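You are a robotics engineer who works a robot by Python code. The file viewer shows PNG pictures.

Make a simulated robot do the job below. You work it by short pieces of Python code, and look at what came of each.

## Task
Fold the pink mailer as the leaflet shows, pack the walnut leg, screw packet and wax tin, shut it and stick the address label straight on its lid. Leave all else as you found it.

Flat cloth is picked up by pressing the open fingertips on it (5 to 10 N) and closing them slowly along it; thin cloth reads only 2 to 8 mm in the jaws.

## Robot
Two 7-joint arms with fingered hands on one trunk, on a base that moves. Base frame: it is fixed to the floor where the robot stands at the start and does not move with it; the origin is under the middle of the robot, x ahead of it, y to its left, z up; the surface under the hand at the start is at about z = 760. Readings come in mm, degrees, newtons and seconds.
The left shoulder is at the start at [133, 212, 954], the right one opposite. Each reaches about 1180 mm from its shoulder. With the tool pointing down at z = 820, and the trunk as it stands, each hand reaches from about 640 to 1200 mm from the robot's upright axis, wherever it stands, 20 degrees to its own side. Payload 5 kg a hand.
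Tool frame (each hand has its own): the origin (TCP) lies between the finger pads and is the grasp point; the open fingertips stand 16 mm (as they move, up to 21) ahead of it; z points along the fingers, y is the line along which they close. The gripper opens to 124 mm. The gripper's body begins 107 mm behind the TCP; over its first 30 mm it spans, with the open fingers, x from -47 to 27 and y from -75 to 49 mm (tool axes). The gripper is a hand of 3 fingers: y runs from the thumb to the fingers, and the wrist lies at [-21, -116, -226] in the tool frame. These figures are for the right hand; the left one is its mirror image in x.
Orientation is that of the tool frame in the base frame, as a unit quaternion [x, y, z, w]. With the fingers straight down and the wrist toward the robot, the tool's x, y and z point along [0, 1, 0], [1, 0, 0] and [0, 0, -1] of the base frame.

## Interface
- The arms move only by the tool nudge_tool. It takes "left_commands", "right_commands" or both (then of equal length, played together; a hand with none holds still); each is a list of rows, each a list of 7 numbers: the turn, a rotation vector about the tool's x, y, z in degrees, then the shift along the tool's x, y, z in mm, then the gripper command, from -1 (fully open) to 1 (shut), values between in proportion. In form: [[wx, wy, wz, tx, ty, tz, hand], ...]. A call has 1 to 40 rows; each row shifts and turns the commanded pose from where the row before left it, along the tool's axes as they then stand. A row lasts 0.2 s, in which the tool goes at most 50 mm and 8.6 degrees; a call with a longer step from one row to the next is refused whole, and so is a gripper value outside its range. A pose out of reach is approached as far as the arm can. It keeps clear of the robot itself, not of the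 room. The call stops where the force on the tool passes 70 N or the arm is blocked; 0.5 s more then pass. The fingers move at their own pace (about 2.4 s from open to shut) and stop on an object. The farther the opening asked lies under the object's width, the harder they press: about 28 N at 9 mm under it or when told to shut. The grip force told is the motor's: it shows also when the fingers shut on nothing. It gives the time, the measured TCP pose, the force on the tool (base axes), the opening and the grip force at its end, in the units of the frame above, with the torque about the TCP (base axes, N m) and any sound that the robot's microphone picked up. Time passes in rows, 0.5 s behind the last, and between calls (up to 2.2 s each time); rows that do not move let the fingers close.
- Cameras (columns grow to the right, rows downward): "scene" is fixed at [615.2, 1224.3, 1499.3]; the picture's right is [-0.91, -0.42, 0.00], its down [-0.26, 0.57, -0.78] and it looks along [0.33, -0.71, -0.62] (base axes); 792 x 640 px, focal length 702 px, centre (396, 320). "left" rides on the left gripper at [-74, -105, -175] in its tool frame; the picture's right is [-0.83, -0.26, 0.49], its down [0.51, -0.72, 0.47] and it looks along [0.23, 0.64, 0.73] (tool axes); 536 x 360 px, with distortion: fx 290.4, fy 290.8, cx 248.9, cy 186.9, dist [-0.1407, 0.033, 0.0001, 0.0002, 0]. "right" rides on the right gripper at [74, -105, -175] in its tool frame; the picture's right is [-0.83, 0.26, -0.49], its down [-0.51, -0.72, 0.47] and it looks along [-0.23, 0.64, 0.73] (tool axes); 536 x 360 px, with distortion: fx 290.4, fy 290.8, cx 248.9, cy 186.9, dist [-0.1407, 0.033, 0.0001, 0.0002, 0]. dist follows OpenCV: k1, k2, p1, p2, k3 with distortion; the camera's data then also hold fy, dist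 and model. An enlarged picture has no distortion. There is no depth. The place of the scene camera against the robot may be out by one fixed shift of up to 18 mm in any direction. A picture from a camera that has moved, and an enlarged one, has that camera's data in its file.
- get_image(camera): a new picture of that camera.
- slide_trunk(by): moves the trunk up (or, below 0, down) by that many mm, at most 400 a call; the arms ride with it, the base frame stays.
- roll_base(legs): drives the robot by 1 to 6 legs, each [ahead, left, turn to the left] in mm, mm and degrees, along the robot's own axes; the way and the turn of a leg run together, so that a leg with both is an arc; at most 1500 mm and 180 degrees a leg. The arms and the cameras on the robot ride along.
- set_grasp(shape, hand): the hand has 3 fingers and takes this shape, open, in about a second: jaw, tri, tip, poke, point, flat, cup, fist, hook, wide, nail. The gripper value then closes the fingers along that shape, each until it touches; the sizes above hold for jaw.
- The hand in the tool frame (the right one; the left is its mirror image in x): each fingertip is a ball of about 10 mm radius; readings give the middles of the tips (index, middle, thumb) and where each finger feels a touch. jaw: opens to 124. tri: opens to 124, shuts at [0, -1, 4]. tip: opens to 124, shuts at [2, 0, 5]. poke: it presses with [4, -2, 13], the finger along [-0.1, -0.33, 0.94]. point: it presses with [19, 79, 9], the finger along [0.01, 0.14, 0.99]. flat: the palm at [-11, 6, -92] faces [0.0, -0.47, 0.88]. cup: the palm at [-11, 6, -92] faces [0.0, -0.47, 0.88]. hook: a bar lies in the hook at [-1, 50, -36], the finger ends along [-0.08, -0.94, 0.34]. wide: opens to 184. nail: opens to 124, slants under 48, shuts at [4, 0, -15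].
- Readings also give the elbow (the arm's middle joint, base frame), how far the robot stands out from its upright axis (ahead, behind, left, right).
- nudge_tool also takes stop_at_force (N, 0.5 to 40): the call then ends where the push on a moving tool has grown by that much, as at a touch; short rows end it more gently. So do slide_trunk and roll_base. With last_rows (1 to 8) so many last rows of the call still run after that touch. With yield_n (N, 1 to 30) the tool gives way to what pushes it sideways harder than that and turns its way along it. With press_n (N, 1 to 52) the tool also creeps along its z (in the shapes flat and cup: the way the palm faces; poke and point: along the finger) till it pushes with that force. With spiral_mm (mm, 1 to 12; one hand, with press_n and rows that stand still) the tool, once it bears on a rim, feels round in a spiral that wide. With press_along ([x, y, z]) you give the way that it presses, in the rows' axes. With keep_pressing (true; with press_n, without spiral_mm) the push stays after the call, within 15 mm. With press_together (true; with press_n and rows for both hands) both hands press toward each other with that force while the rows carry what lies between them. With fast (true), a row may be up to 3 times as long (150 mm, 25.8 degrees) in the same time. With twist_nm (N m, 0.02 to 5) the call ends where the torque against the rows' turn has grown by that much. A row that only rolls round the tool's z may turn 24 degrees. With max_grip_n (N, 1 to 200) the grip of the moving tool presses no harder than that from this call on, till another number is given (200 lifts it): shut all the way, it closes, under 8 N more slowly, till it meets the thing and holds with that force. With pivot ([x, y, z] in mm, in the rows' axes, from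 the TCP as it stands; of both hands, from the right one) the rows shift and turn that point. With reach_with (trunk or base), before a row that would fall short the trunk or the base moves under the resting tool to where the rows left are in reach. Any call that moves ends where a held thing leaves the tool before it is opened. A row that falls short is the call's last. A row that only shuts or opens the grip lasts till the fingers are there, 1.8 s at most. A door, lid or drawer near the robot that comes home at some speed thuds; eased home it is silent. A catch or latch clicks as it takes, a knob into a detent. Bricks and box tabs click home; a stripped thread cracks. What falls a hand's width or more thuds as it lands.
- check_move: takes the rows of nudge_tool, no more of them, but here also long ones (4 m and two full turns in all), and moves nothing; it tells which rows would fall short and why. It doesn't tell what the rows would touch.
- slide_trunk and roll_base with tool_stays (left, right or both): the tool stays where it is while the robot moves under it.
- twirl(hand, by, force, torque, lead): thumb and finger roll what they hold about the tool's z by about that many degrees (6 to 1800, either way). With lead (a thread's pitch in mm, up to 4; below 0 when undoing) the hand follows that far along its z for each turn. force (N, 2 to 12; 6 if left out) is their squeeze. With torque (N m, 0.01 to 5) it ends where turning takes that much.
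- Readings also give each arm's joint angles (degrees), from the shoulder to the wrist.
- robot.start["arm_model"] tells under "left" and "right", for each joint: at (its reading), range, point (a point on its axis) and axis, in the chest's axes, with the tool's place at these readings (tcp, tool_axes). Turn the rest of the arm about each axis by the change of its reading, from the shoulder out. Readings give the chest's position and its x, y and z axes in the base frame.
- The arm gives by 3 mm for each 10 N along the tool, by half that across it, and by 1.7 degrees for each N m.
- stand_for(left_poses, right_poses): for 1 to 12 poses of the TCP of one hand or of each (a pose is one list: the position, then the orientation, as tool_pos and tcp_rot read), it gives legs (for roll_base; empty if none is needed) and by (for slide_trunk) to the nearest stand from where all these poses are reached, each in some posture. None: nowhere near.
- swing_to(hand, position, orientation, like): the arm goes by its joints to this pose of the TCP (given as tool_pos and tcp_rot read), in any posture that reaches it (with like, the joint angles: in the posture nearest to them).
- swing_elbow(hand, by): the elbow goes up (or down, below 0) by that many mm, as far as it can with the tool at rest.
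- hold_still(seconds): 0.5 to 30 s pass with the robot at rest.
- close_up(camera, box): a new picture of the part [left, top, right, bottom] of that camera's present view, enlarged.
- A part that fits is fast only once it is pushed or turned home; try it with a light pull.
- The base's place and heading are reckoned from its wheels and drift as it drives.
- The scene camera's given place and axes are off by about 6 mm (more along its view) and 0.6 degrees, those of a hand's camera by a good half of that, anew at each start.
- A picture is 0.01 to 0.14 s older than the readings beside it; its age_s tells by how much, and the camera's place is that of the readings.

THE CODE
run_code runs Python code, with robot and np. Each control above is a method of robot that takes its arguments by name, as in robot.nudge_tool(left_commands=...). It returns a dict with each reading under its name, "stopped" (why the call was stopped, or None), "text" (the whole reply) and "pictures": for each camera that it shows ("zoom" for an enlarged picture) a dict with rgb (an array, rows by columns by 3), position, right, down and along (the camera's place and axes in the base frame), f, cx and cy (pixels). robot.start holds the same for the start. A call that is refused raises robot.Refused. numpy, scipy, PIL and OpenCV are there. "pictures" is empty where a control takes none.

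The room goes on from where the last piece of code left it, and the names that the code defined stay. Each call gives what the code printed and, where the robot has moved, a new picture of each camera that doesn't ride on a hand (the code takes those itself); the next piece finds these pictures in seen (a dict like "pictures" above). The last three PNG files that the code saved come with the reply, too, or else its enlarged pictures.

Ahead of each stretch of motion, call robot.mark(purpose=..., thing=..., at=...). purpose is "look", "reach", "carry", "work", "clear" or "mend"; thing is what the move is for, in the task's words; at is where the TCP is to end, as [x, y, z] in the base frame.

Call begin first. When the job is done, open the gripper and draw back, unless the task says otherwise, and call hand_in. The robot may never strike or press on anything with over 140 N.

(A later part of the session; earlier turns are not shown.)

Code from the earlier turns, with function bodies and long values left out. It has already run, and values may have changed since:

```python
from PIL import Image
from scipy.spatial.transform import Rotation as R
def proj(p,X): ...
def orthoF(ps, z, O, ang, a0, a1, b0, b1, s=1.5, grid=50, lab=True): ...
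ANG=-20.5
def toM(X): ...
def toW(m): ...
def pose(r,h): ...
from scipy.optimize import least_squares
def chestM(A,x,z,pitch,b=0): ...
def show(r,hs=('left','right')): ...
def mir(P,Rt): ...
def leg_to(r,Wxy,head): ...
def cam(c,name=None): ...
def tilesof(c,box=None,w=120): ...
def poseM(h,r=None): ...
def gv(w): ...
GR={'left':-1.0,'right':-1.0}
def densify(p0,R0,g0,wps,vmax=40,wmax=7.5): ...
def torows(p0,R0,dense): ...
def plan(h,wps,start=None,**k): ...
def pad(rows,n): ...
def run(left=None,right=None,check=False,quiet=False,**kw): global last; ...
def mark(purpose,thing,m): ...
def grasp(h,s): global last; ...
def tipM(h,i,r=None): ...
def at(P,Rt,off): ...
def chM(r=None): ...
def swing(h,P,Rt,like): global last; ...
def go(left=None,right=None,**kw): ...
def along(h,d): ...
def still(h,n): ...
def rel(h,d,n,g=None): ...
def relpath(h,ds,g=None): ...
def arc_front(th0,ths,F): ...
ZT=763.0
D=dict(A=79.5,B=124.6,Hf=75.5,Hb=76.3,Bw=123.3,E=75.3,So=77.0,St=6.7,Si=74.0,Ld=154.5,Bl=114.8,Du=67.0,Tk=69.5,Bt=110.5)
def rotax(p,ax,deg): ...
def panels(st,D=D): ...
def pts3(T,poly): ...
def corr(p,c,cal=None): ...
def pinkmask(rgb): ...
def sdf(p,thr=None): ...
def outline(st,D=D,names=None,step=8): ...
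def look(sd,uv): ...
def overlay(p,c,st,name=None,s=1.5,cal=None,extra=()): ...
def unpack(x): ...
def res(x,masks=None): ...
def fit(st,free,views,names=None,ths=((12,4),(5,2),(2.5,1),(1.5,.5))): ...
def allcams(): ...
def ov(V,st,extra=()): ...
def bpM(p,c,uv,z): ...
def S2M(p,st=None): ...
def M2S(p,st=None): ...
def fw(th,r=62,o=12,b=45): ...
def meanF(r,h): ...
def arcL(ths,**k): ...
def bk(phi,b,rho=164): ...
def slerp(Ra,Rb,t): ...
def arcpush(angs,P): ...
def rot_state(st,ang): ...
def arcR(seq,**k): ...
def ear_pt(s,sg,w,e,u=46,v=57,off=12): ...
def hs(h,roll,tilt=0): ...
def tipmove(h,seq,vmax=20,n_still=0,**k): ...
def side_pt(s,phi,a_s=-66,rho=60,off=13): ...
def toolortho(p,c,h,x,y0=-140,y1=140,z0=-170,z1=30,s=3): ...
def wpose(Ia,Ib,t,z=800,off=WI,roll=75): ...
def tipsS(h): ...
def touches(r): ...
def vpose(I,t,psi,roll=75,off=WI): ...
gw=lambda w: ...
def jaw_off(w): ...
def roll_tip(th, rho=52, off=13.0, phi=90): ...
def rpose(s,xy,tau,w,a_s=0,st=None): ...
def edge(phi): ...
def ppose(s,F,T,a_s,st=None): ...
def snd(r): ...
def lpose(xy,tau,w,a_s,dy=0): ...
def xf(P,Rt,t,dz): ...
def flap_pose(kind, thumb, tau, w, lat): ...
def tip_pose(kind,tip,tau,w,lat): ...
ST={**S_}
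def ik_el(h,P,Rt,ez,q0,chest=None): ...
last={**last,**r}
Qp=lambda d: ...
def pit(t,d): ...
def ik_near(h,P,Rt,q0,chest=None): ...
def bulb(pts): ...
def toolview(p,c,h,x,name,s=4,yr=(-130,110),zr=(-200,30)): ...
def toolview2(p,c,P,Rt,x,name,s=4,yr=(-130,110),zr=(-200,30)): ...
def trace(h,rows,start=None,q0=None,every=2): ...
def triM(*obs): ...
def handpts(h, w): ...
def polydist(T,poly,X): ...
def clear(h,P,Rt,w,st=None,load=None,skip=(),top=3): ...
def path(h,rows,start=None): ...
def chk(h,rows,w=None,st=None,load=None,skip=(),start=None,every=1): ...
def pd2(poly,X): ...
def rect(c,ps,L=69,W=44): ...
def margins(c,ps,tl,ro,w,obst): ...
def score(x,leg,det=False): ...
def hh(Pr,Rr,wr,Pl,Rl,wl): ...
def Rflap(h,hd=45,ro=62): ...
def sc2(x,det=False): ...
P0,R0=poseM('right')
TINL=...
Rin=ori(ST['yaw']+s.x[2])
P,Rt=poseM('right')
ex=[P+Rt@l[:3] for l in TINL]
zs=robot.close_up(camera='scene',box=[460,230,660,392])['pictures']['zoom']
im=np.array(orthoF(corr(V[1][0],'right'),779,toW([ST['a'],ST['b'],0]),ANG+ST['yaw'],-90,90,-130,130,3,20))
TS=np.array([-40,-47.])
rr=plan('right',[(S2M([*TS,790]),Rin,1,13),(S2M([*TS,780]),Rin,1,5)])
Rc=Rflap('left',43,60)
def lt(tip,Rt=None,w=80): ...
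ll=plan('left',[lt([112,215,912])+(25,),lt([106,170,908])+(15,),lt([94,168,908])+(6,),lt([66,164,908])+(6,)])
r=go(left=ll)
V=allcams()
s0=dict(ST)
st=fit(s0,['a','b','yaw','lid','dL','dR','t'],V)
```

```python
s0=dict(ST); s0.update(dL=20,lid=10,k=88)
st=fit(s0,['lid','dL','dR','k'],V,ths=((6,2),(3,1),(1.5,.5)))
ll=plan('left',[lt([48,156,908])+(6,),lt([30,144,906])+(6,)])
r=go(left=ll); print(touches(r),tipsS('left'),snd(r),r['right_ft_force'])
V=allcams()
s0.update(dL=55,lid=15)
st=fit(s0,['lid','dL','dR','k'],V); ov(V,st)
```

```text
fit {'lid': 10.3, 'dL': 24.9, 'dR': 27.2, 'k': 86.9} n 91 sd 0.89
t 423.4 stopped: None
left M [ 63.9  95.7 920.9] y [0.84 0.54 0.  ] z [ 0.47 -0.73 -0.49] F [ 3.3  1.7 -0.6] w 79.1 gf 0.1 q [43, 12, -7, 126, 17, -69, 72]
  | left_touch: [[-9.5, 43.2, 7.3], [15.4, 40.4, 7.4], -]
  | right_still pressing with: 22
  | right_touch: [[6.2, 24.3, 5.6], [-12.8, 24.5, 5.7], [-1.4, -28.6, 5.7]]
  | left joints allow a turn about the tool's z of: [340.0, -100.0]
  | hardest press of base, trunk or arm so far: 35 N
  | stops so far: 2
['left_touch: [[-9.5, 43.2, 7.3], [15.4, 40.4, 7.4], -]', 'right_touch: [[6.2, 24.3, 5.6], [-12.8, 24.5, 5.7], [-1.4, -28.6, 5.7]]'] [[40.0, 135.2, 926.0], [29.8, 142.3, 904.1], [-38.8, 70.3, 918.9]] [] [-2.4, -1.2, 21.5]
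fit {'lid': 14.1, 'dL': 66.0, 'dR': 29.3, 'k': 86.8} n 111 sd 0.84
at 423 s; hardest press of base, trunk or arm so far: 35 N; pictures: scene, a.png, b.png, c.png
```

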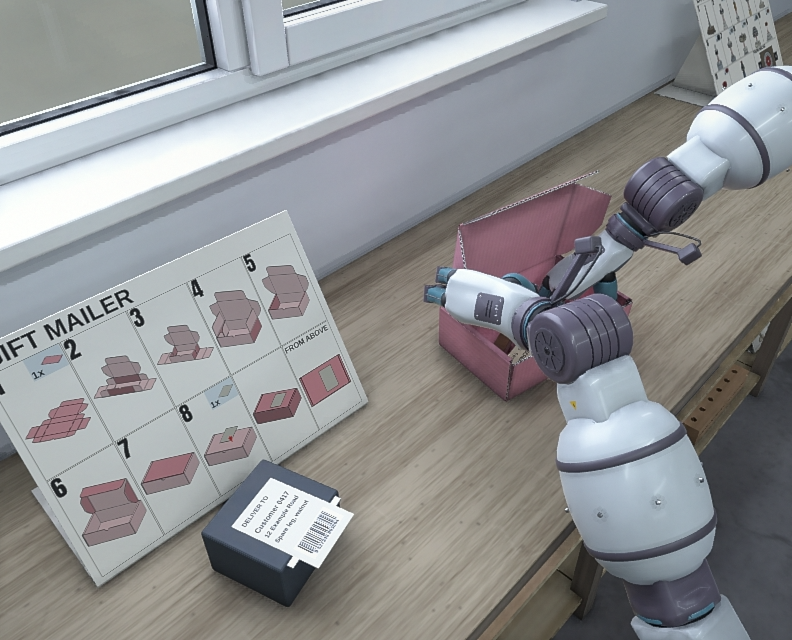

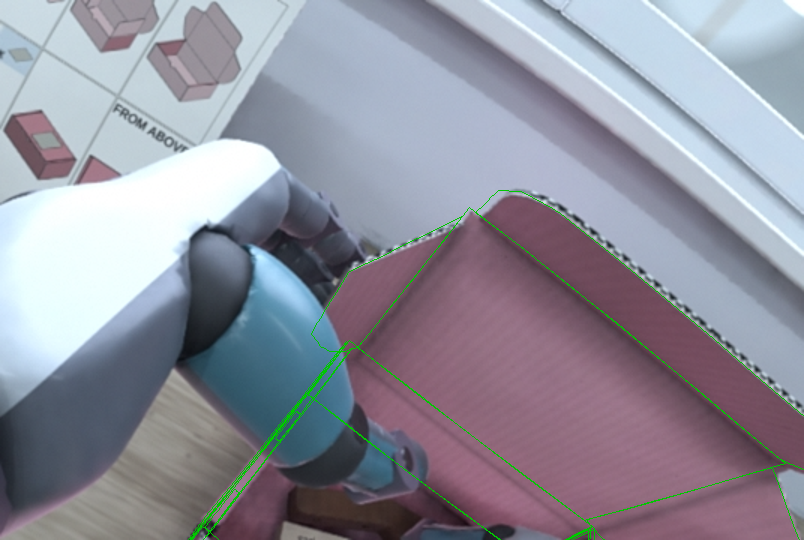

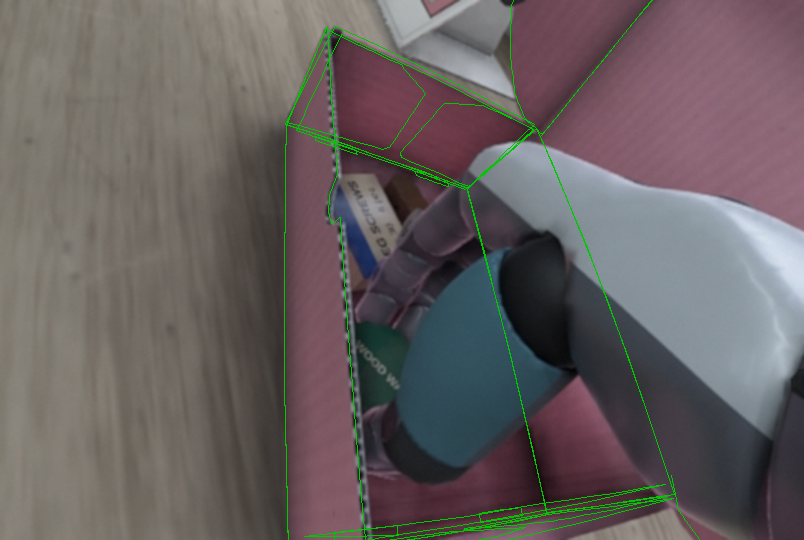

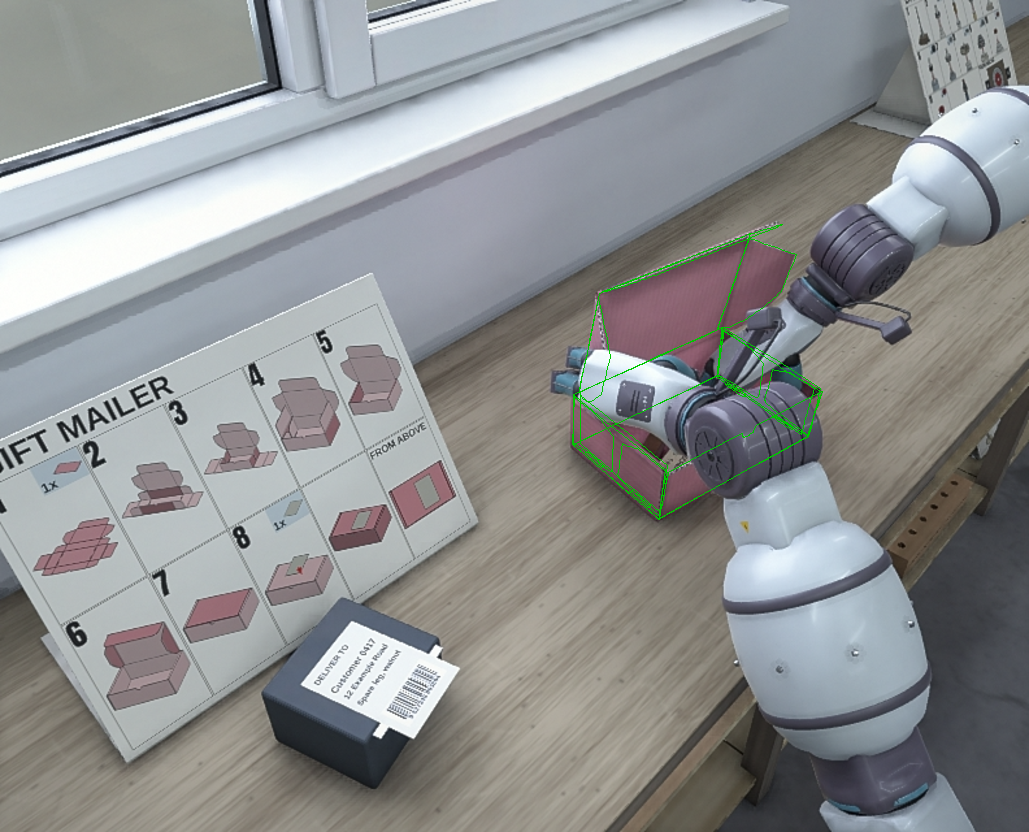

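```python
ST.update(k=86.8,lid=6,dL=35,dR=31,t=44)
def lidfr(al,st=None):
    st=st or ST; k=np.radians(st['k']); H=np.array([79.5+D['Hb']*np.cos(k),0,ZT+D['Hb']*np.sin(k)]); a=np.radians(al)
    return H,np.array([-np.cos(a),0,np.sin(a)]),np.array([-np.sin(a),0,-np.cos(a)])
print(D,ZT,lidfr(90)[0])
def flapS(h,al,th,u,v,off=8.3):
    H,eu,en=lidfr(al); eo=np.array([0,1. if h=='left' else -1,0]); t=np.radians(th)
    return H+u*eu+114.8*eo+v*(np.cos(t)*eo+np.sin(t)*en)+off*(np.sin(t)*eo-np.cos(t)*en)
def ftip(h,tip,Rt,w): return (at(S2M(tip),Rt,(9 if h=='right' else -9,w/2+9.5,5)),Rt,gv(w))
def stt(al,th,t=44): s=dict(ST); s.update(lid=180-ST['k']-al,dL=th,dR=th,t=t); return s
def Rf(h,hd,ro,pt=0):
    Q=R.from_euler('z',ST['yaw'],degrees=True).as_matrix(); return Q@Qp(pt)@Q.T@Rflap(h,hd,ro)
for hd,ro,w in ((43,60,80),(35,60,80),(30,60,100),(43,60,50)):
  print('---',hd,ro,w)
  q={h:np.array(last[h+'_joint angles']) for h in ('left','right')}; q['right']=np.array([100,30,-90,110,20,-60,100.])
  for al,th in ((86,33),(80,66),(76,98),(60,98),(45,96),(35,94)):
    ps={h:ftip(h,flapS(h,al,th,118,46),Rf(h,hd,ro),w) for h in ('left','right')}
    o=[]
    for h in ps: q[h],e,pts=ik_near(h,*ps[h][:2],q[h]); o.append((round(e),bulb(pts)[1]))
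    print(al,th,flapS('left',al,th,118,46).round(),clear('left',*ps['left'][:2],w,stt(al,th),top=4),hh(*ps['right'][:2],w,*ps['left'][:2],w),o)
```

```text
{'A': 79.5, 'B': 124.6, 'Hf': np.float64(75.62421596818086), 'Hb': np.float64(76.20862672370482), 'Bw': 123.3, 'E': np.float64(75.1892650308792), 'So': 77.0, 'St': 6.7, 'Si': np.float64(73.93958389391356), 'Ld': np.float64(155.43843945236722), 'Bl': 114.8, 'Du': np.float64(66.77005477858651), 'Tk': np.float64(68.89263749428405), 'Bt': np.float64(111.00740358524506)} 763.0 [ 83.75408024   0.         839.0897995 ]
--- 43 60 80
86 33 [ 57. 158. 956.] [(-7, 'dL', 'middletip'), (35, 'lid', 'indextip'), (51, 't', 'indextip'), (92, 'oL', 'middletip')] (170, 'thumbtip', 'thumbtip') [(0, 144), (0, 268)]
80 66 [ 25. 141. 949.] [(-3, 'dL', 'indextip'), (35, 'lid', 'indextip'), (50, 't', 'indextip'), (79, 'oL', 'middletip')] (136, 'thumbtip', 'thumbtip') [(0, 154), (0, 259)]
76 98 [ 10. 117. 942.] [(-3, 'dL', 'indextip'), (35, 'lid', 'indextip'), (47, 't', 'indextip'), (69, 'oL', 'middletip')] (87, 'thumbtip', 'thumbtip') [(0, 161), (0, 248)]
60 98 [-16. 117. 918.] [(-3, 'dL', 'indextip'), (35, 'lid', 'indextip'), (45, 'iL', 'middletip'), (45, 'oL', 'middletip')] (87, 'thumbtip', 'thumbtip') [(0, 176), (0, 234)]
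45 96 [-33. 118. 890.] [(-3, 'dL', 'indextip'), (17, 'oL', 'middletip'), (18, 'iL', 'middletip'), (21, 'efL', 'middletip')] (91, 'thumbtip', 'thumbtip') [(0, 192), (0, 219)]
35 94 [-40. 120. 869.] [(-3, 'dL', 'indextip'), (-3, 'oL', 'middletip'), (1, 'efL', 'middletip'), (2, 'iL', 'middletip')] (94, 'thumbtip', 'thumbtip') [(0, 201), (0, 210)]
--- 35 60 80
86 33 [ 57. 158. 956.] [(-5, 'dL', 'middletip'), (35, 'lid', 'indextip'), (51, 't', 'indextip'), (92, 'oL', 'middletip')] (192, 'thumbtip', 'thumbtip') [(0, 145), (0, 282)]
80 66 [ 25. 141. 949.] [(-3, 'dL', 'indextip'), (35, 'lid', 'indextip'), (50, 't', 'indextip'), (79, 'oL', 'middletip')] (159, 'thumbtip', 'thumbtip') [(0, 153), (0, 275)]
76 98 [ 10. 117. 942.] [(-3, 'dL', 'indextip'), (35, 'lid', 'indextip'), (46, 't', 'index2'), (69, 'oL', 'middletip')] (110, 'thumbtip', 'thumbtip') [(0, 158), (0, 263)]
60 98 [-16. 117. 918.] [(-3, 'dL', 'indextip'), (35, 'lid', 'indextip'), (45, 'iL', 'middletip'), (45, 'oL', 'middletip')] (110, 'thumbtip', 'thumbtip') [(0, 170), (0, 249)]
45 96 [-33. 118. 890.] [(-3, 'dL', 'indextip'), (17, 'oL', 'middletip'), (18, 'iL', 'middletip'), (21, 'efL', 'middletip')] (113, 'thumbtip', 'thumbtip') [(0, 184), (0, 235)]
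35 94 [-40. 120. 869.] [(-3, 'dL', 'indextip'), (-3, 'oL', 'middletip'), (1, 'efL', 'middletip'), (3, 'iL', 'middletip')] (116, 'thumbtip', 'thumbtip') [(0, 192), (0, 226)]
--- 30 60 100
86 33 [ 57. 158. 956.] [(-4, 'dL', 'middletip'), (35, 'lid', 'indextip'), (51, 't', 'indextip'), (92, 'oL', 'middletip')] (188, 'thumbtip', 'thumbtip') [(0, 147), (0, 290)]
80 66 [ 25. 141. 949.] [(-3, 'dL', 'indextip'), (35, 'lid', 'indextip'), (50, 't', 'indextip'), (80, 'oL', 'middletip')] (154, 'thumbtip', 'thumbtip') [(0, 155), (0, 283)]
76 98 [ 10. 117. 942.] [(-3, 'dL', 'indextip'), (35, 'lid', 'indextip'), (46, 't', 'index2'), (69, 'oL', 'middletip')] (105, 'thumbtip', 'thumbtip') [(0, 159), (0, 271)]
60 98 [-16. 117. 918.] [(-3, 'dL', 'indextip'), (35, 'lid', 'indextip'), (44, 't', 'index2'), (45, 'oL', 'middletip')] (105, 'thumbtip', 'thumbtip') [(0, 171), (0, 258)]
45 96 [-33. 118. 890.] [(-3, 'dL', 'indextip'), (17, 'oL', 'middletip'), (19, 'iL', 'middletip'), (21, 'efL', 'middletip')] (108, 'thumbtip', 'thumbtip') [(0, 185), (0, 244)]
35 94 [-40. 120. 869.] [(-3, 'dL', 'indextip'), (-2, 'oL', 'middletip'), (2, 'efL', 'middletip'), (3, 'iL', 'middletip')] (112, 'thumbtip', 'thumbtip') [(0, 192), (0, 235)]
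--- 43 60 50
86 33 [ 57. 158. 956.] [(-7, 'dL', 'middletip'), (35, 'lid', 'indextip'), (51, 't', 'indextip'), (92, 'oL', 'middletip')] (211, 'thumbtip', 'thumbtip') [(0, 142), (0, 271)]
80 66 [ 25. 141. 949.] [(-3, 'dL', 'indextip'), (35, 'lid', 'indextip'), (50, 't', 'indextip'), (79, 'oL', 'middletip')] (177, 'thumbtip', 'thumbtip') [(0, 149), (0, 263)]
76 98 [ 10. 117. 942.] [(-3, 'dL', 'indextip'), (35, 'lid', 'indextip'), (47, 't', 'indextip'), (69, 'oL', 'middletip')] (128, 'thumbtip', 'thumbtip') [(0, 155), (0, 251)]
60 98 [-16. 117. 918.] [(-3, 'dL', 'indextip'), (35, 'lid', 'indextip'), (45, 'iL', 'middletip'), (45, 'oL', 'middletip')] (128, 'thumbtip', 'thumbtip') [(0, 168), (0, 237)]
45 96 [-33. 118. 890.] [(-3, 'dL', 'indextip'), (17, 'oL', 'middletip'), (18, 'iL', 'middletip'), (21, 'efL', 'middletip')] (131, 'thumbtip', 'thumbtip') [(0, 182), (0, 222)]
35 94 [-40. 120. 869.] [(-3, 'dL', 'indextip'), (-3, 'oL', 'middletip'), (1, 'efL', 'middletip'), (2, 'iL', 'middletip')] (135, 'thumbtip', 'thumbtip') [(0, 191), (0, 213)]
at 423 s; hardest press of base, trunk or arm so far: 35 N; pictures: none, as the robot has not moved
```

```python
W=52
Rl0=Rf('left',43,60); Rr0=Rf('right',43,60)
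ll=plan('left',[ftip('left',flapS('left',82,50,104,39,9),Rl0,66)+(9,),ftip('left',flapS('left',86,35,117,45,14),Rl0,W)+(9,)])
chk('left',ll,st=stt(86,35))
P0,R0=poseM('right'); g53=gv(53); GRs=GR['right']; GR['right']=g53
pre=ftip('right',flapS('right',86,31,117,45,20),Rr0,W); pre2=ftip('right',flapS('right',86,31,117,92,26),Rr0,W)
rr=plan('right',[(P0+[0,0,28],R0,g53,14),(S2M([-41,-52,868]),R0,g53,30),(S2M([-50,-135,900]),slerp(R0,Rr0,.3),g53,30),(S2M([-30,-205,930]),slerp(R0,Rr0,.75),gv(W),30),pre2+(25,),pre+(14,)],wmax=8.3)
GR['right']=GRs
chk('right',rr,st=stt(86,31)); trace('right',rr,every=4)
print(robot.check_move(right_commands=rr)['text'])
```

```text
0 [  1. 113. 925.] [(-6, 'dL', 'index2'), (32, 'lid', 'indextip'), (61, 'oL', 'middletip')] bulb 140 
1 [  4. 118. 929.] [(-10, 'dL', 'index2'), (32, 'lid', 'indextip'), (62, 't', 'indextip')] bulb 140 
2 [  8. 124. 933.] [(-9, 'dL', 'index2'), (33, 'lid', 'indextip'), (60, 't', 'indextip')] bulb 140 
3 [ 14. 129. 937.] [(-12, 'dL', 'middletip'), (33, 'lid', 'indextip'), (57, 't', 'indextip')] bulb 139 
4 [ 19. 133. 941.] [(-11, 'dL', 'middletip'), (33, 'lid', 'indextip'), (55, 't', 'indextip')] bulb 139 
5 [ 24. 138. 945.] [(-6, 'dL', 'middletip'), (34, 'lid', 'indextip'), (53, 't', 'indextip')] bulb 140 
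6 [ 29. 142. 950.] [(0, 'dL', 'middletip'), (36, 'lid', 'indextip'), (52, 't', 'indextip')] bulb 141 
0 [-41. -47. 793.] [(7, 'f', 'thumb2'), (11, 'iR', 'thumb2'), (13, 'base', 'indextip')] bulb 343 
1 [-41. -47. 807.] [(9, 'f', 'thumb2'), (12, 'iR', 'thumb2'), (18, 'efR', 'thumb2')] bulb 355 
2 [-41. -48. 827.] [(13, 'f', 'thumb2'), (13, 'iR', 'thumb2'), (19, 'efR', 'thumb2')] bulb 372 
3 [-41. -50. 848.] [(18, 'f', 'thumbtip'), (21, 'iR', 'thumbtip'), (27, 'oR', 'thumbtip')] bulb 388 
4 [-41. -52. 868.] [(28, 'f', 'thumbtip'), (30, 'iR', 'thumbtip'), (35, 'oR', 'thumbtip')] bulb 404 
5 [-43. -69. 874.] [(23, 'iR', 'thumbtip'), (27, 'oR', 'thumbtip'), (28, 'f', 'thumbtip')] bulb 397 
6 [-45. -85. 881.] [(23, 'iR', 'thumbtip'), (24, 'oR', 'thumbtip'), (27, 'efR', 'thumbtip')] bulb 389 
7 [ -46. -102.  887.] [(27, 'oR', 'thumbtip'), (28, 'iR', 'thumbtip'), (31, 'efR', 'thumbtip')] bulb 380 
8 [ -48. -118.  894.] [(35, 'oR', 'thumbtip'), (38, 'f', 'thumbtip'), (38, 'iR', 'thumbtip')] bulb 371 
9 [ -50. -135.  900.] [(38, 'dR', 'middle1'), (46, 'oR', 'thumbtip'), (48, 'f', 'thumbtip')] bulb 365 
10 [ -47. -145.  904.] [(25, 'dR', 'middle1'), (52, 'oR', 'thumbtip'), (54, 'f', 'thumbtip')] bulb 357 
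11 [ -44. -155.  909.] [(15, 'dR', 'middle1'), (58, 'oR', 'thumbtip'), (61, 'f', 'thumbtip')] bulb 351 
12 [ -41. -165.  913.] [(19, 'dR', 'middle1'), (65, 'oR', 'thumbtip'), (67, 'f', 'thumbtip')] bulb 347 
13 [ -39. -175.  917.] [(23, 'dR', 'index2'), (72, 'oR', 'thumbtip'), (75, 'efR', 'thumbtip')] bulb 344 
14 [ -36. -185.  921.] [(26, 'dR', 'index2'), (79, 'oR', 'thumbtip'), (82, 'efR', 'thumbtip')] bulb 343 
15 [ -33. -195.  926.] [(33, 'dR', 'indextip'), (86, 'oR', 'thumbtip'), (90, 'efR', 'thumbtip')] bulb 341 
16 [ -30. -205.  930.] [(38, 'dR', 'indextip'), (94, 'oR', 'thumbtip'), (98, 'efR', 'thumbtip')] bulb 341 
17 [ -18. -201.  935.] [(31, 'dR', 'indextip'), (94, 'oR', 'thumbtip'), (97, 'lid', 'indextip')] bulb 332 
18 [  -6. -197.  939.] [(25, 'dR', 'indextip'), (92, 'lid', 'indextip'), (96, 'oR', 'thumbtip')] bulb 323 
19 [   6. -193.  944.] [(24, 'dR', 'indextip'), (87, 'lid', 'indextip'), (99, 'oR', 'thumbtip')] bulb 315 
20 [  19. -189.  949.] [(25, 'dR', 'indextip'), (83, 'lid', 'thumbtip'), (90, 't', 'thumbtip')] bulb 307 
21 [  23. -178.  949.] [(16, 'dR', 'indextip'), (72, 'lid', 'indextip'), (82, 't', 'thumbtip')] bulb 304 
22 [  28. -168.  949.] [(12, 'dR', 'indextip'), (61, 'lid', 'indextip'), (74, 't', 'indextip')] bulb 300 
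23 [  33. -157.  950.] [(6, 'dR', 'middletip'), (49, 'lid', 'indextip'), (64, 't', 'indextip')] bulb 297 
24 [  38. -146.  950.] [(5, 'dR', 'middletip'), (38, 'lid', 'indextip'), (54, 't', 'indextip')] bulb 295 
0 [ -1. -49. 793.] [ 128.   43. -118.  112.   68.  -31.   26.] 0.0 el [-223. -520. 1200.] (array([-116., -335., 1103.]), 343)
4 [ -2. -54. 868.] [ 135.   45. -117.  115.   77.  -35.   21.] 0.0 el [-239. -533. 1241.] (array([-124., -344., 1164.]), 404)
8 [ -21. -118.  894.] [ 127.   62. -109.  125.   54.  -33.   55.] 0.0 el [-340. -626. 1187.] (array([-209., -439., 1131.]), 371)
12 [ -22. -165.  913.] [112.  72. -97. 132.  27. -37.  96.] 0.0 el [-417. -664. 1142.] (array([-279., -481., 1095.]), 347)
16 [ -18. -206.  930.] [102.  76. -90. 138.   7. -51. 134.] 0.0 el [-450. -674. 1123.] (array([-318., -486., 1076.]), 341)
20 [  32. -200.  949.] [ 98.  64. -85. 136.   5. -75. 159.] 0.0 el [-374. -636. 1084.] (array([-269., -429., 1057.]), 307)
24 [  59. -160.  950.] [ 99.  58. -84. 132.   6. -79. 158.] 0.0 el [-329. -605. 1070.] (array([-233., -393., 1051.]), 295)
every row is in reach
right fingertips at the last pose, as now bent (base frame): [[758.0, 165.0, 944.0], [746.0, 161.0, 924.0], [735.0, 225.0, 938.0]]
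at 423 s; hardest press of base, trunk or arm so far: 35 N; pictures: scene
```

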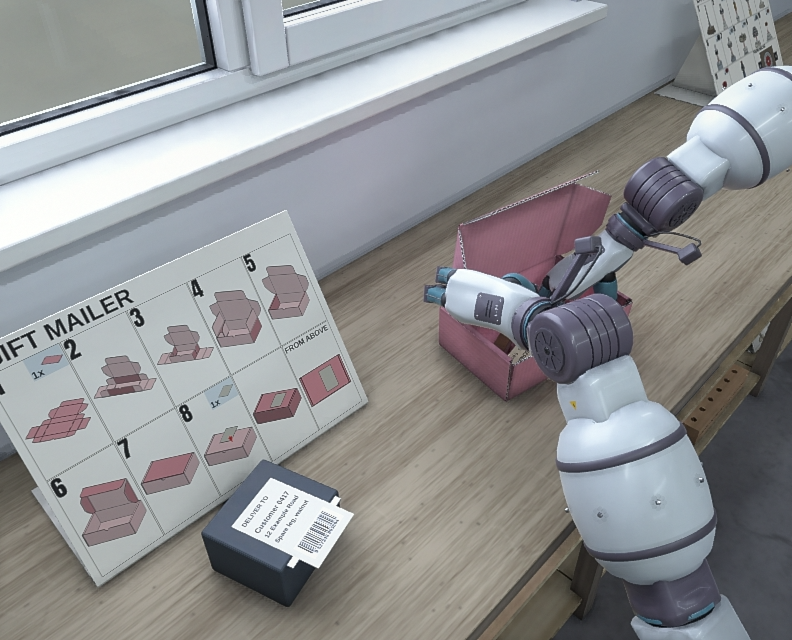

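```python
mark('reach','left dust flap of the mailer',ftip('left',flapS('left',86,35,117,45,14),Rl0,W)[0])
r=go(left=ll); print(touches(r),tipsS('left'),snd(r),r['right_ft_force'])
V=allcams()
s0=dict(ST); s0.update(dL=36,lid=8)
st=fit(s0,['a','b','yaw','lid','dL','dR'],V,ths=((8,3),(4,2),(2.5,1),(1.5,.5))); ov(V,st)
```

```text
t 425.9 stopped: None
left M [101.5 124.9 949.1] y [ 0.84  0.54 -0.  ] z [ 0.47 -0.73 -0.5 ] F [ 0.1  0.4 -0.3] w 52.6 gf 0.0 q [49, 14, -5, 122, 22, -70, 71]
  | right_still pressing with: 22
  | right_touch: [[6.3, 23.8, 6.1], [-12.7, 24.0, 5.0], [-0.5, -28.8, 6.4]]
  | left joints allow a turn about the tool's z of: [60.0, -100.0]
  | hardest press of base, trunk or arm so far: 35 N
  | stops so far: 2
['right_touch: [[6.3, 23.8, 6.1], [-12.7, 24.0, 5.0], [-0.5, -28.8, 6.4]]'] [[60.2, 161.0, 954.0], [52.7, 168.8, 932.6], [3.9, 115.0, 947.9]] [] [-1.9, -0.4, 21.3]
fit {'a': 47.6, 'b': -5.3, 'yaw': -10.5, 'lid': 8.6, 'dL': 39.6, 'dR': 30.9} n 127 sd 0.83
at 426 s; hardest press of base, trunk or arm so far: 35 N; pictures: scene, a.png, b.png, c.png
```

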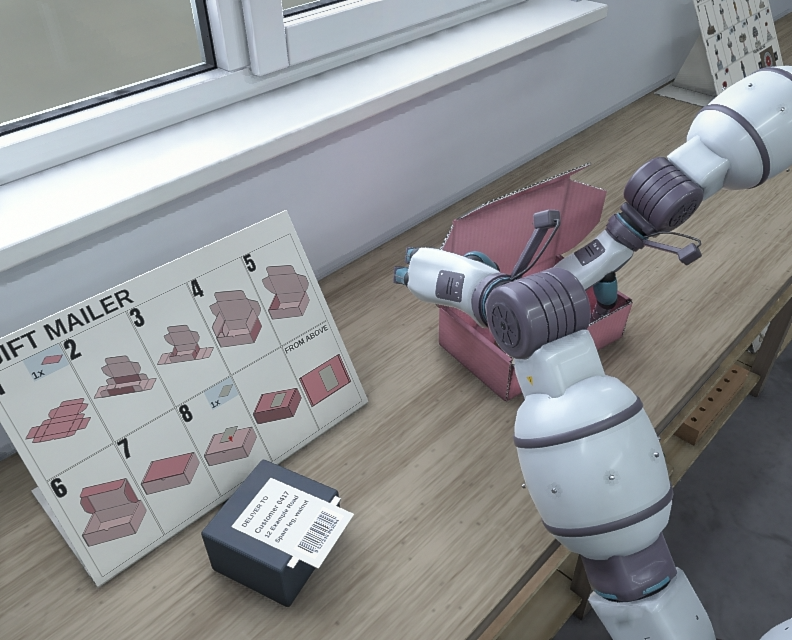

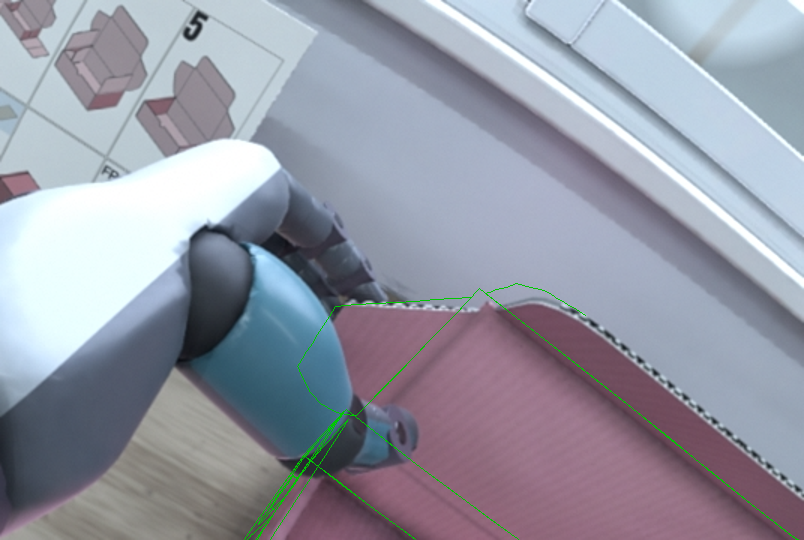

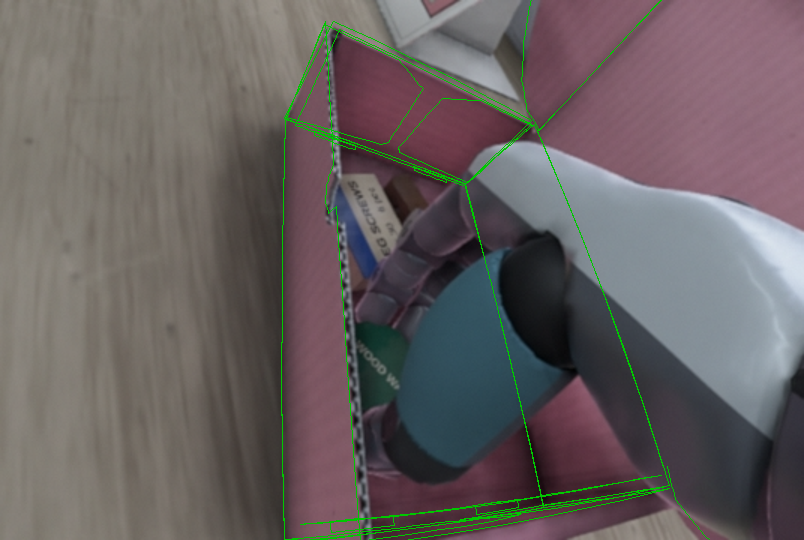

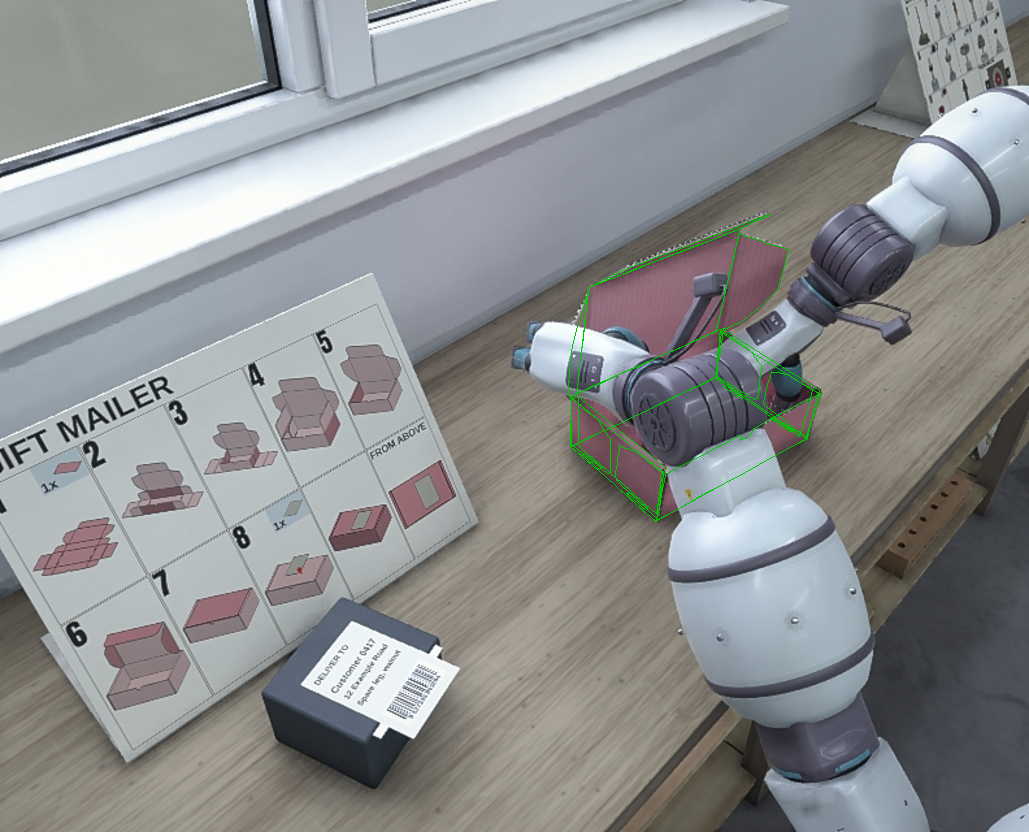

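```python
ST.update(lid=8.6,dL=38,dR=31)
mark('clear','wax tin',S2M([-41,-52,868]))
r=run(right=rel('right',[0,0,7],1)+[[0,0,0,0,0,0,g53]]+rel('right',[0,0,24],2,g53)); print(touches(r))
P0,R0=poseM('right')
pre=ftip('right',flapS('right',84.6,31,117,45,20),Rr0,W); pre2=ftip('right',flapS('right',84.6,31,117,92,27),Rr0,W)
rr=plan('right',[(S2M([-41,-52,868]),R0,g53,30),(S2M([-58,-138,900]),slerp(R0,Rr0,.3),g53,30),(S2M([-38,-208,930]),slerp(R0,Rr0,.75),gv(W),30),pre2+(25,),pre+(14,)],wmax=8.3)
print([clear('right',P,Rt,W)[0][0] for P,Rt,_ in path('right',rr)])
mark('reach','right dust flap of the mailer',pre[0])
r=go(right=rr); print(touches(r),tipsS('right'),toM(last['right_elbow']))
V=allcams(); ov(V,ST)
```

```text
t 427.9 stopped: None
right M [-2.000e-01 -4.960e+01  7.984e+02] y [ 0.57  0.82 -0.  ] z [ 0. -0. -1.] F [0.3 0.9 0.3] w 54.1 gf 0.0 q [128, 43, -118, 113, 69, -32, 25]
  | right joints allow a turn about the tool's z of: [150.0, -10.0]
  | hardest press of base, trunk or arm so far: 35 N
  | stops so far: 2
[]
[11, 18, 28, 23, 23, 28, 36, 40, 27, 20, 25, 29, 32, 39, 44, 35, 28, 25, 25, 17, 12, 6, 4]
t 433.2 stopped: None
right M [  56.6 -159.8  950.6] y [ 0.6 -0.8  0. ] z [ 0.69  0.52 -0.5 ] F [ 0.2 -0.8 -0.7] w 53.4 gf 0.0 q [102, 58, -87, 133, 6, -79, 159]
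  | left_touch: [-, [17.2, 27.1, 2.8], -]
  | right joints allow a turn about the tool's z of: [70.0, -170.0]
  | hardest press of base, trunk or arm so far: 35 N
  | stops so far: 2
['left_touch: [-, [17.2, 27.1, 2.8], -]'] [[66.8, -164.5, 955.0], [58.4, -173.5, 935.3], [9.3, -117.9, 949.4]] [-323.12492697 -607.74809056 1079.2       ]
at 433 s; hardest press of base, trunk or arm so far: 35 N; pictures: scene, a.png, b.png, c.png
```

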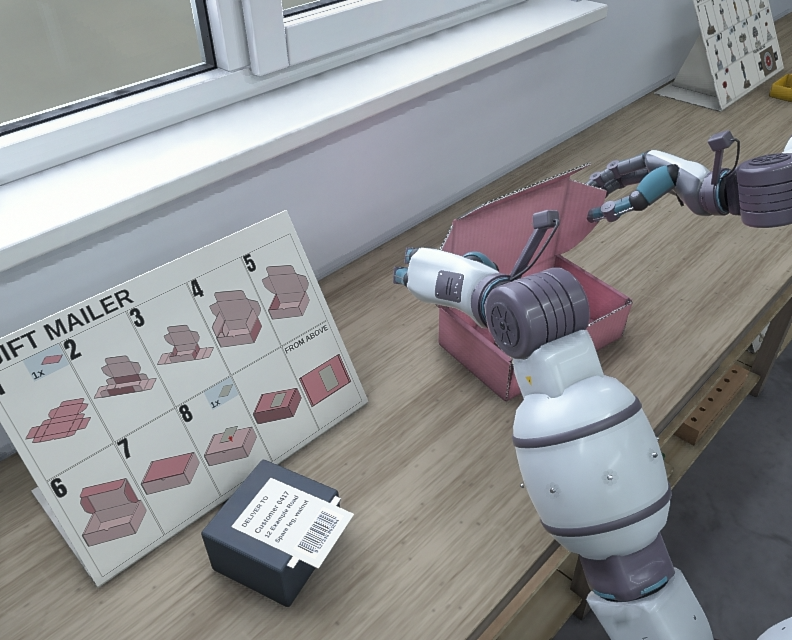

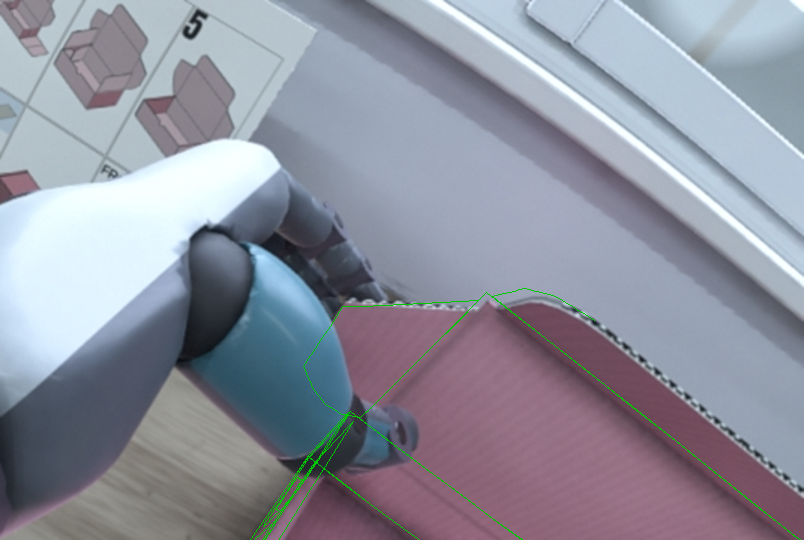

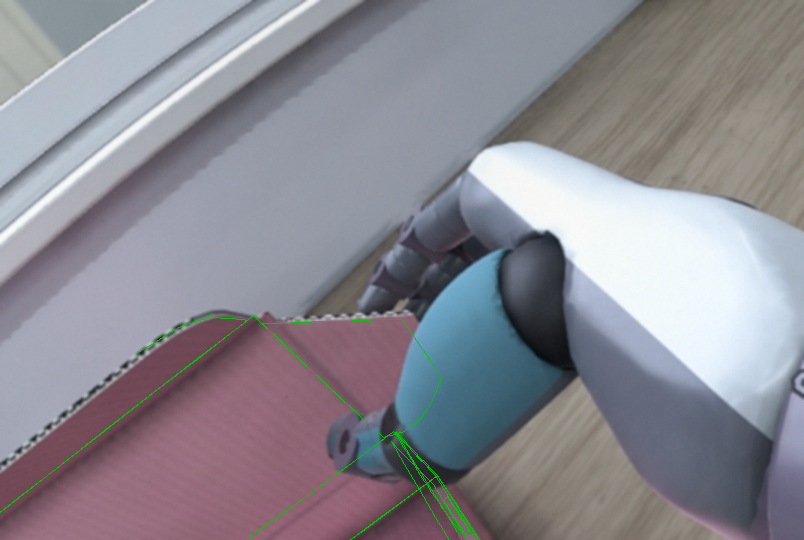

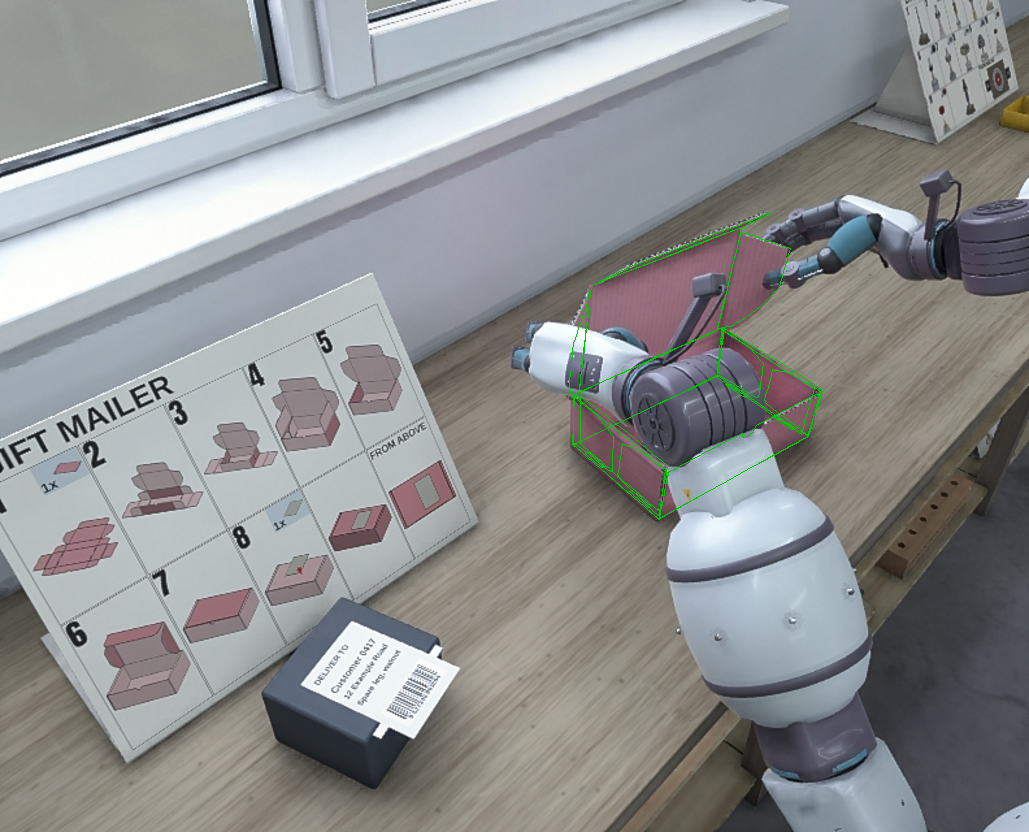

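```python
ST.update(b=-12.5)
def fw_(h,al,th,hd,u=118,v=47,off=8.3,ro=60): return ftip(h,flapS(h,al,th,u,v,off),Rf(h,hd,ro),W)
def both(seq,vm=5):
    out={}
    for h in ('left','right'):
        P,Rt=poseM(h); rows=[]; out[h]=rows; prev=(P,Rt)
    # equal number of rows for both hands
    P={h:poseM(h) for h in out}
    for f_,n in seq:
        for h in out:
            Pn,Rn,g=f_(h); P0,R0=P[h]; Pc,Rc_=P0,R0
            for i in range(1,n+1):
                Pi=P0+(Pn-P0)*i/n; Ri=slerp(R0,Rn,i/n)
                out[h].append([*np.degrees(R.from_matrix(Rc_.T@Ri).as_rotvec()).tolist(),*(Rc_.T@(Pi-Pc)).tolist(),g]); Pc,Rc_=Pi,Ri
            P[h]=(Pn,Rn)
    return out['left'],out['right']
seq=[(lambda h:fw_(h,84,42,44,off=12),2),(lambda h:fw_(h,83,58,46,off=10),3),(lambda h:fw_(h,81,74,49,off=8.5),3),(lambda h:fw_(h,79,88,51),3),(lambda h:fw_(h,76,101,53),3)]
ll,rr=both(seq)
Ll,Lr=path('left',ll),path('right',rr)
print(hh(*Lr[-1][:2],W,*Ll[-1][:2],W), clear('left',*Ll[-1][:2],W,stt(76,101),top=4))
trace('left',ll,every=20); trace('right',rr,every=20)
mark('work','dust flaps of the mailer',Lr[-1][0])
r=go(left=ll,right=rr); print(touches(r),tipsS('left'),tipsS('right'),snd(r))
V=allcams()
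s0=stt(76,99)
st=fit(s0,['a','b','yaw','lid','dL','dR'],V,ths=((8,3),(4,2),(2.5,1),(1.5,.5))); ov(V,st)
```

```text
(102, 'thumbtip', 'thumbtip') [(-3, 'dL', 'indextip'), (36, 'lid', 'indextip'), (47, 't', 'indextip'), (69, 'iL', 'middletip')]
0 [ 97. 123. 948.] [ 49.  14.  -5. 123.  21. -71.  72.] 0.0 el [-424.  316.  740.] (array([-248.,  275.,  888.]), 140)
13 [ 45.  80. 937.] [ 42.   6. -11. 132.   0. -75.  80.] 0.0 el [-472.  249.  712.] (array([-305.,  198.,  869.]), 158)
0 [  48. -156.  950.] [101.  57. -87. 134.   6. -81. 160.] 0.0 el [-322. -605. 1075.] (array([-235., -389., 1053.]), 297)
13 [ 13. -98. 937.] [  99.   44.  -88.  135.    2. -104.  165.] 0.0 el [-254. -530. 1031.] (array([-222., -298., 1024.]), 266)
t 436.4 stopped: None
left M [ 44.2  82.8 937.4] y [0.73 0.68 0.01] z [ 0.59 -0.63 -0.5 ] F [1.5 4.  1.1] w 51.5 gf 0.1 q [44, 13, -15, 132, 0, -75, 87]
right M [ 12.5 -98.9 936.9] y [ 0.44 -0.9   0.01] z [ 0.78  0.38 -0.5 ] F [-0.5 -2.9  2. ] w 54.0 gf 0.1 q [80, 42, -69, 135, -6, -104, 150]
  | left_touch: [[-12.7, 34.6, 13.0], -, -]
  | right_touch: [[13.2, 34.4, 12.1], -, -]
  | left joints allow a turn about the tool's z of: [340.0, -50.0]
  | right joints allow a turn about the tool's z of: [40.0, -150.0]
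  | hardest press of base, trunk or arm so far: 35 N
  | stops so far: 2
['left_touch: [[-12.7, 34.6, 13.0], -, -]', 'right_touch: [[13.2, 34.4, 12.1], -, -]'] [[7.5, 116.2, 942.9], [-2.4, 122.9, 920.7], [-40.0, 61.8, 935.9]] [[10.0, -116.2, 942.4], [-1.5, -122.3, 920.8], [-39.9, -59.2, 935.6]] []
fit {'a': 45.5, 'b': -13.8, 'yaw': -8.7, 'lid': 16.2, 'dL': 97.9, 'dR': 108.9} n 92 sd 0.87
at 436 s; hardest press of base, trunk or arm so far: 35 N; pictures: scene, a.png, b.png, c.png
```

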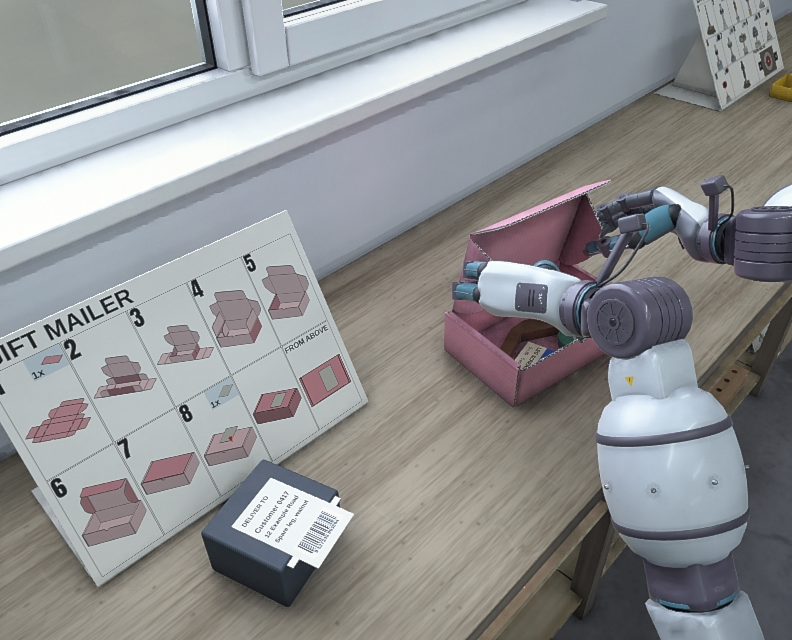

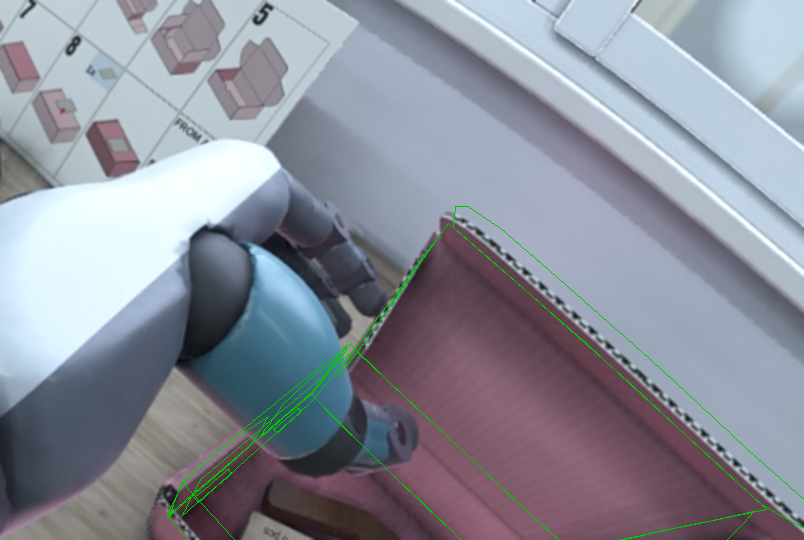

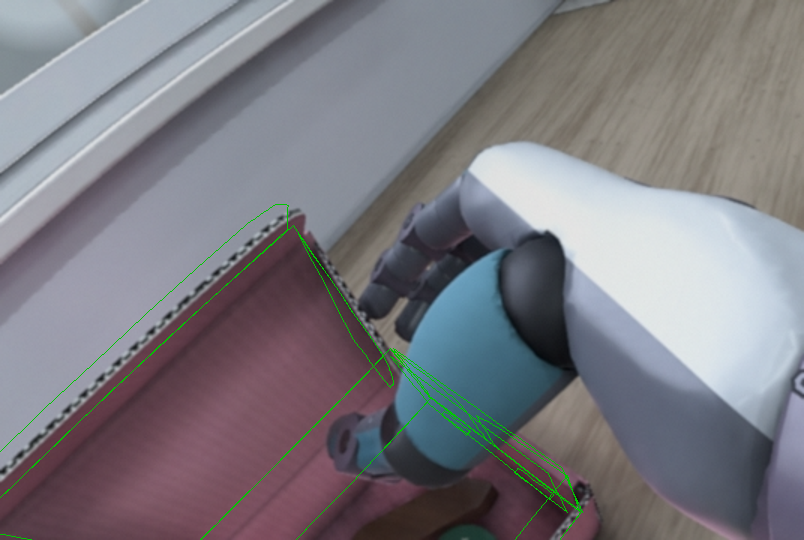

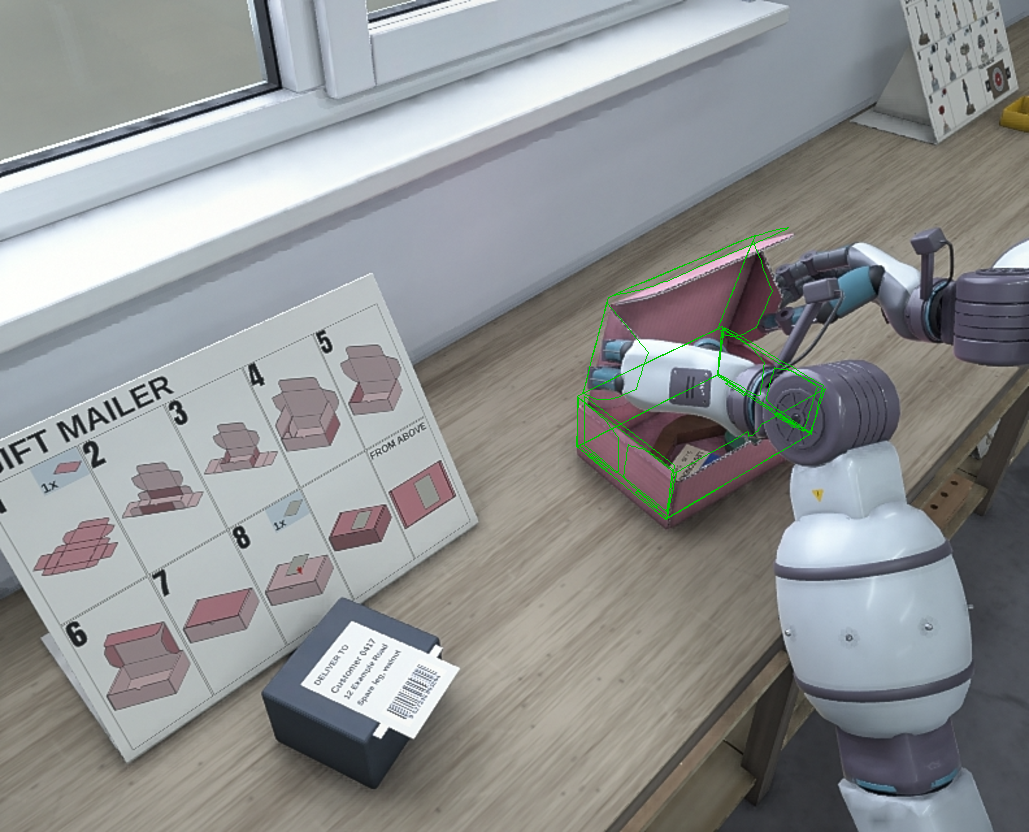

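```python
def kp(st):
    Pn=panels(st); g=lambda n,i: pts3(Pn[n][0],Pn[n][1])[i]
    return {'fL':g('f',1),'fR':g('f',7),'fLb':g('f',0),'fRb':g('f',8),'kL':g('k',1),'kR':g('k',2),'kLb':g('k',0),'kRb':g('k',3),'lL':g('lid',1),'lR':g('lid',2),'dLt':g('dL',5),'dRt':g('dR',5),'hL':g('lid',0),'hR':g('lid',3)}
def pfit(s0,keys,obs):
    def f(x):
        s=dict(s0); s.update(zip(keys,x)); K=kp(s)
        return np.concatenate([(proj(corr(p,c),toW(K[n]))-np.array(uv))*np.linalg.norm(toW(K[n])-p['position'])/p['f'] for p,c,n,uv in obs])
    r_=least_squares(f,[s0[k] for k in keys]); s=dict(s0); s.update({k:round(float(v),1) for k,v in zip(keys,r_.x)}); print({k:s[k] for k in keys},r_.fun.round(1)); return s
pl,pr,ps=V[0][0],V[1][0],V[2][0]
obs=[(pl,'left','fL',np.array([165,497])/1.5),(pr,'right','fR',np.array([585,492])/1.5),(pl,'left','lL',np.array([440,224])/1.5),(pr,'right','lR',np.array([309,232])/1.5),
     (ps,'scene','fL',(520,371)),(ps,'scene','fLb',(515,403)),(ps,'scene','kL',(446,314)),(ps,'scene','kLb',(444,349))]
s1=pfit(stt(76,97),['a','b','yaw','lid'],obs)
st=fit(s1,['a','b','yaw','lid','dL','dR','t'],V,ths=((3,1.5),(2,1),(1.5,.5))); ov(V,st)
for h in ('left','right'):
    H,eu,en=lidfr(180-st['k']-st['lid'],st); d=M2S(tipM(h,0),st)-H; print(h,round(d@eu),round(d@en),round(d[1],1))
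```

```text
{'a': 34.9, 'b': -8.7, 'yaw': -9.0, 'lid': 17.2} [-2.  -4.5 -2.2  1.3 -3.2  1.1 -5.   1.8  5.1 -3.5  1.5  2.1  1.6 -8.
  5.2 -2.6]
fit {'a': 34.2, 'b': -9.5, 'yaw': -8.6, 'lid': 16.9, 'dL': 102.1, 'dR': 103.0, 't': 43.3} n 103 sd 0.81
left 115 32 115.1
right 115 37 -117.3
at 436 s; hardest press of base, trunk or arm so far: 35 N; pictures: a.png, b.png, c.png
```

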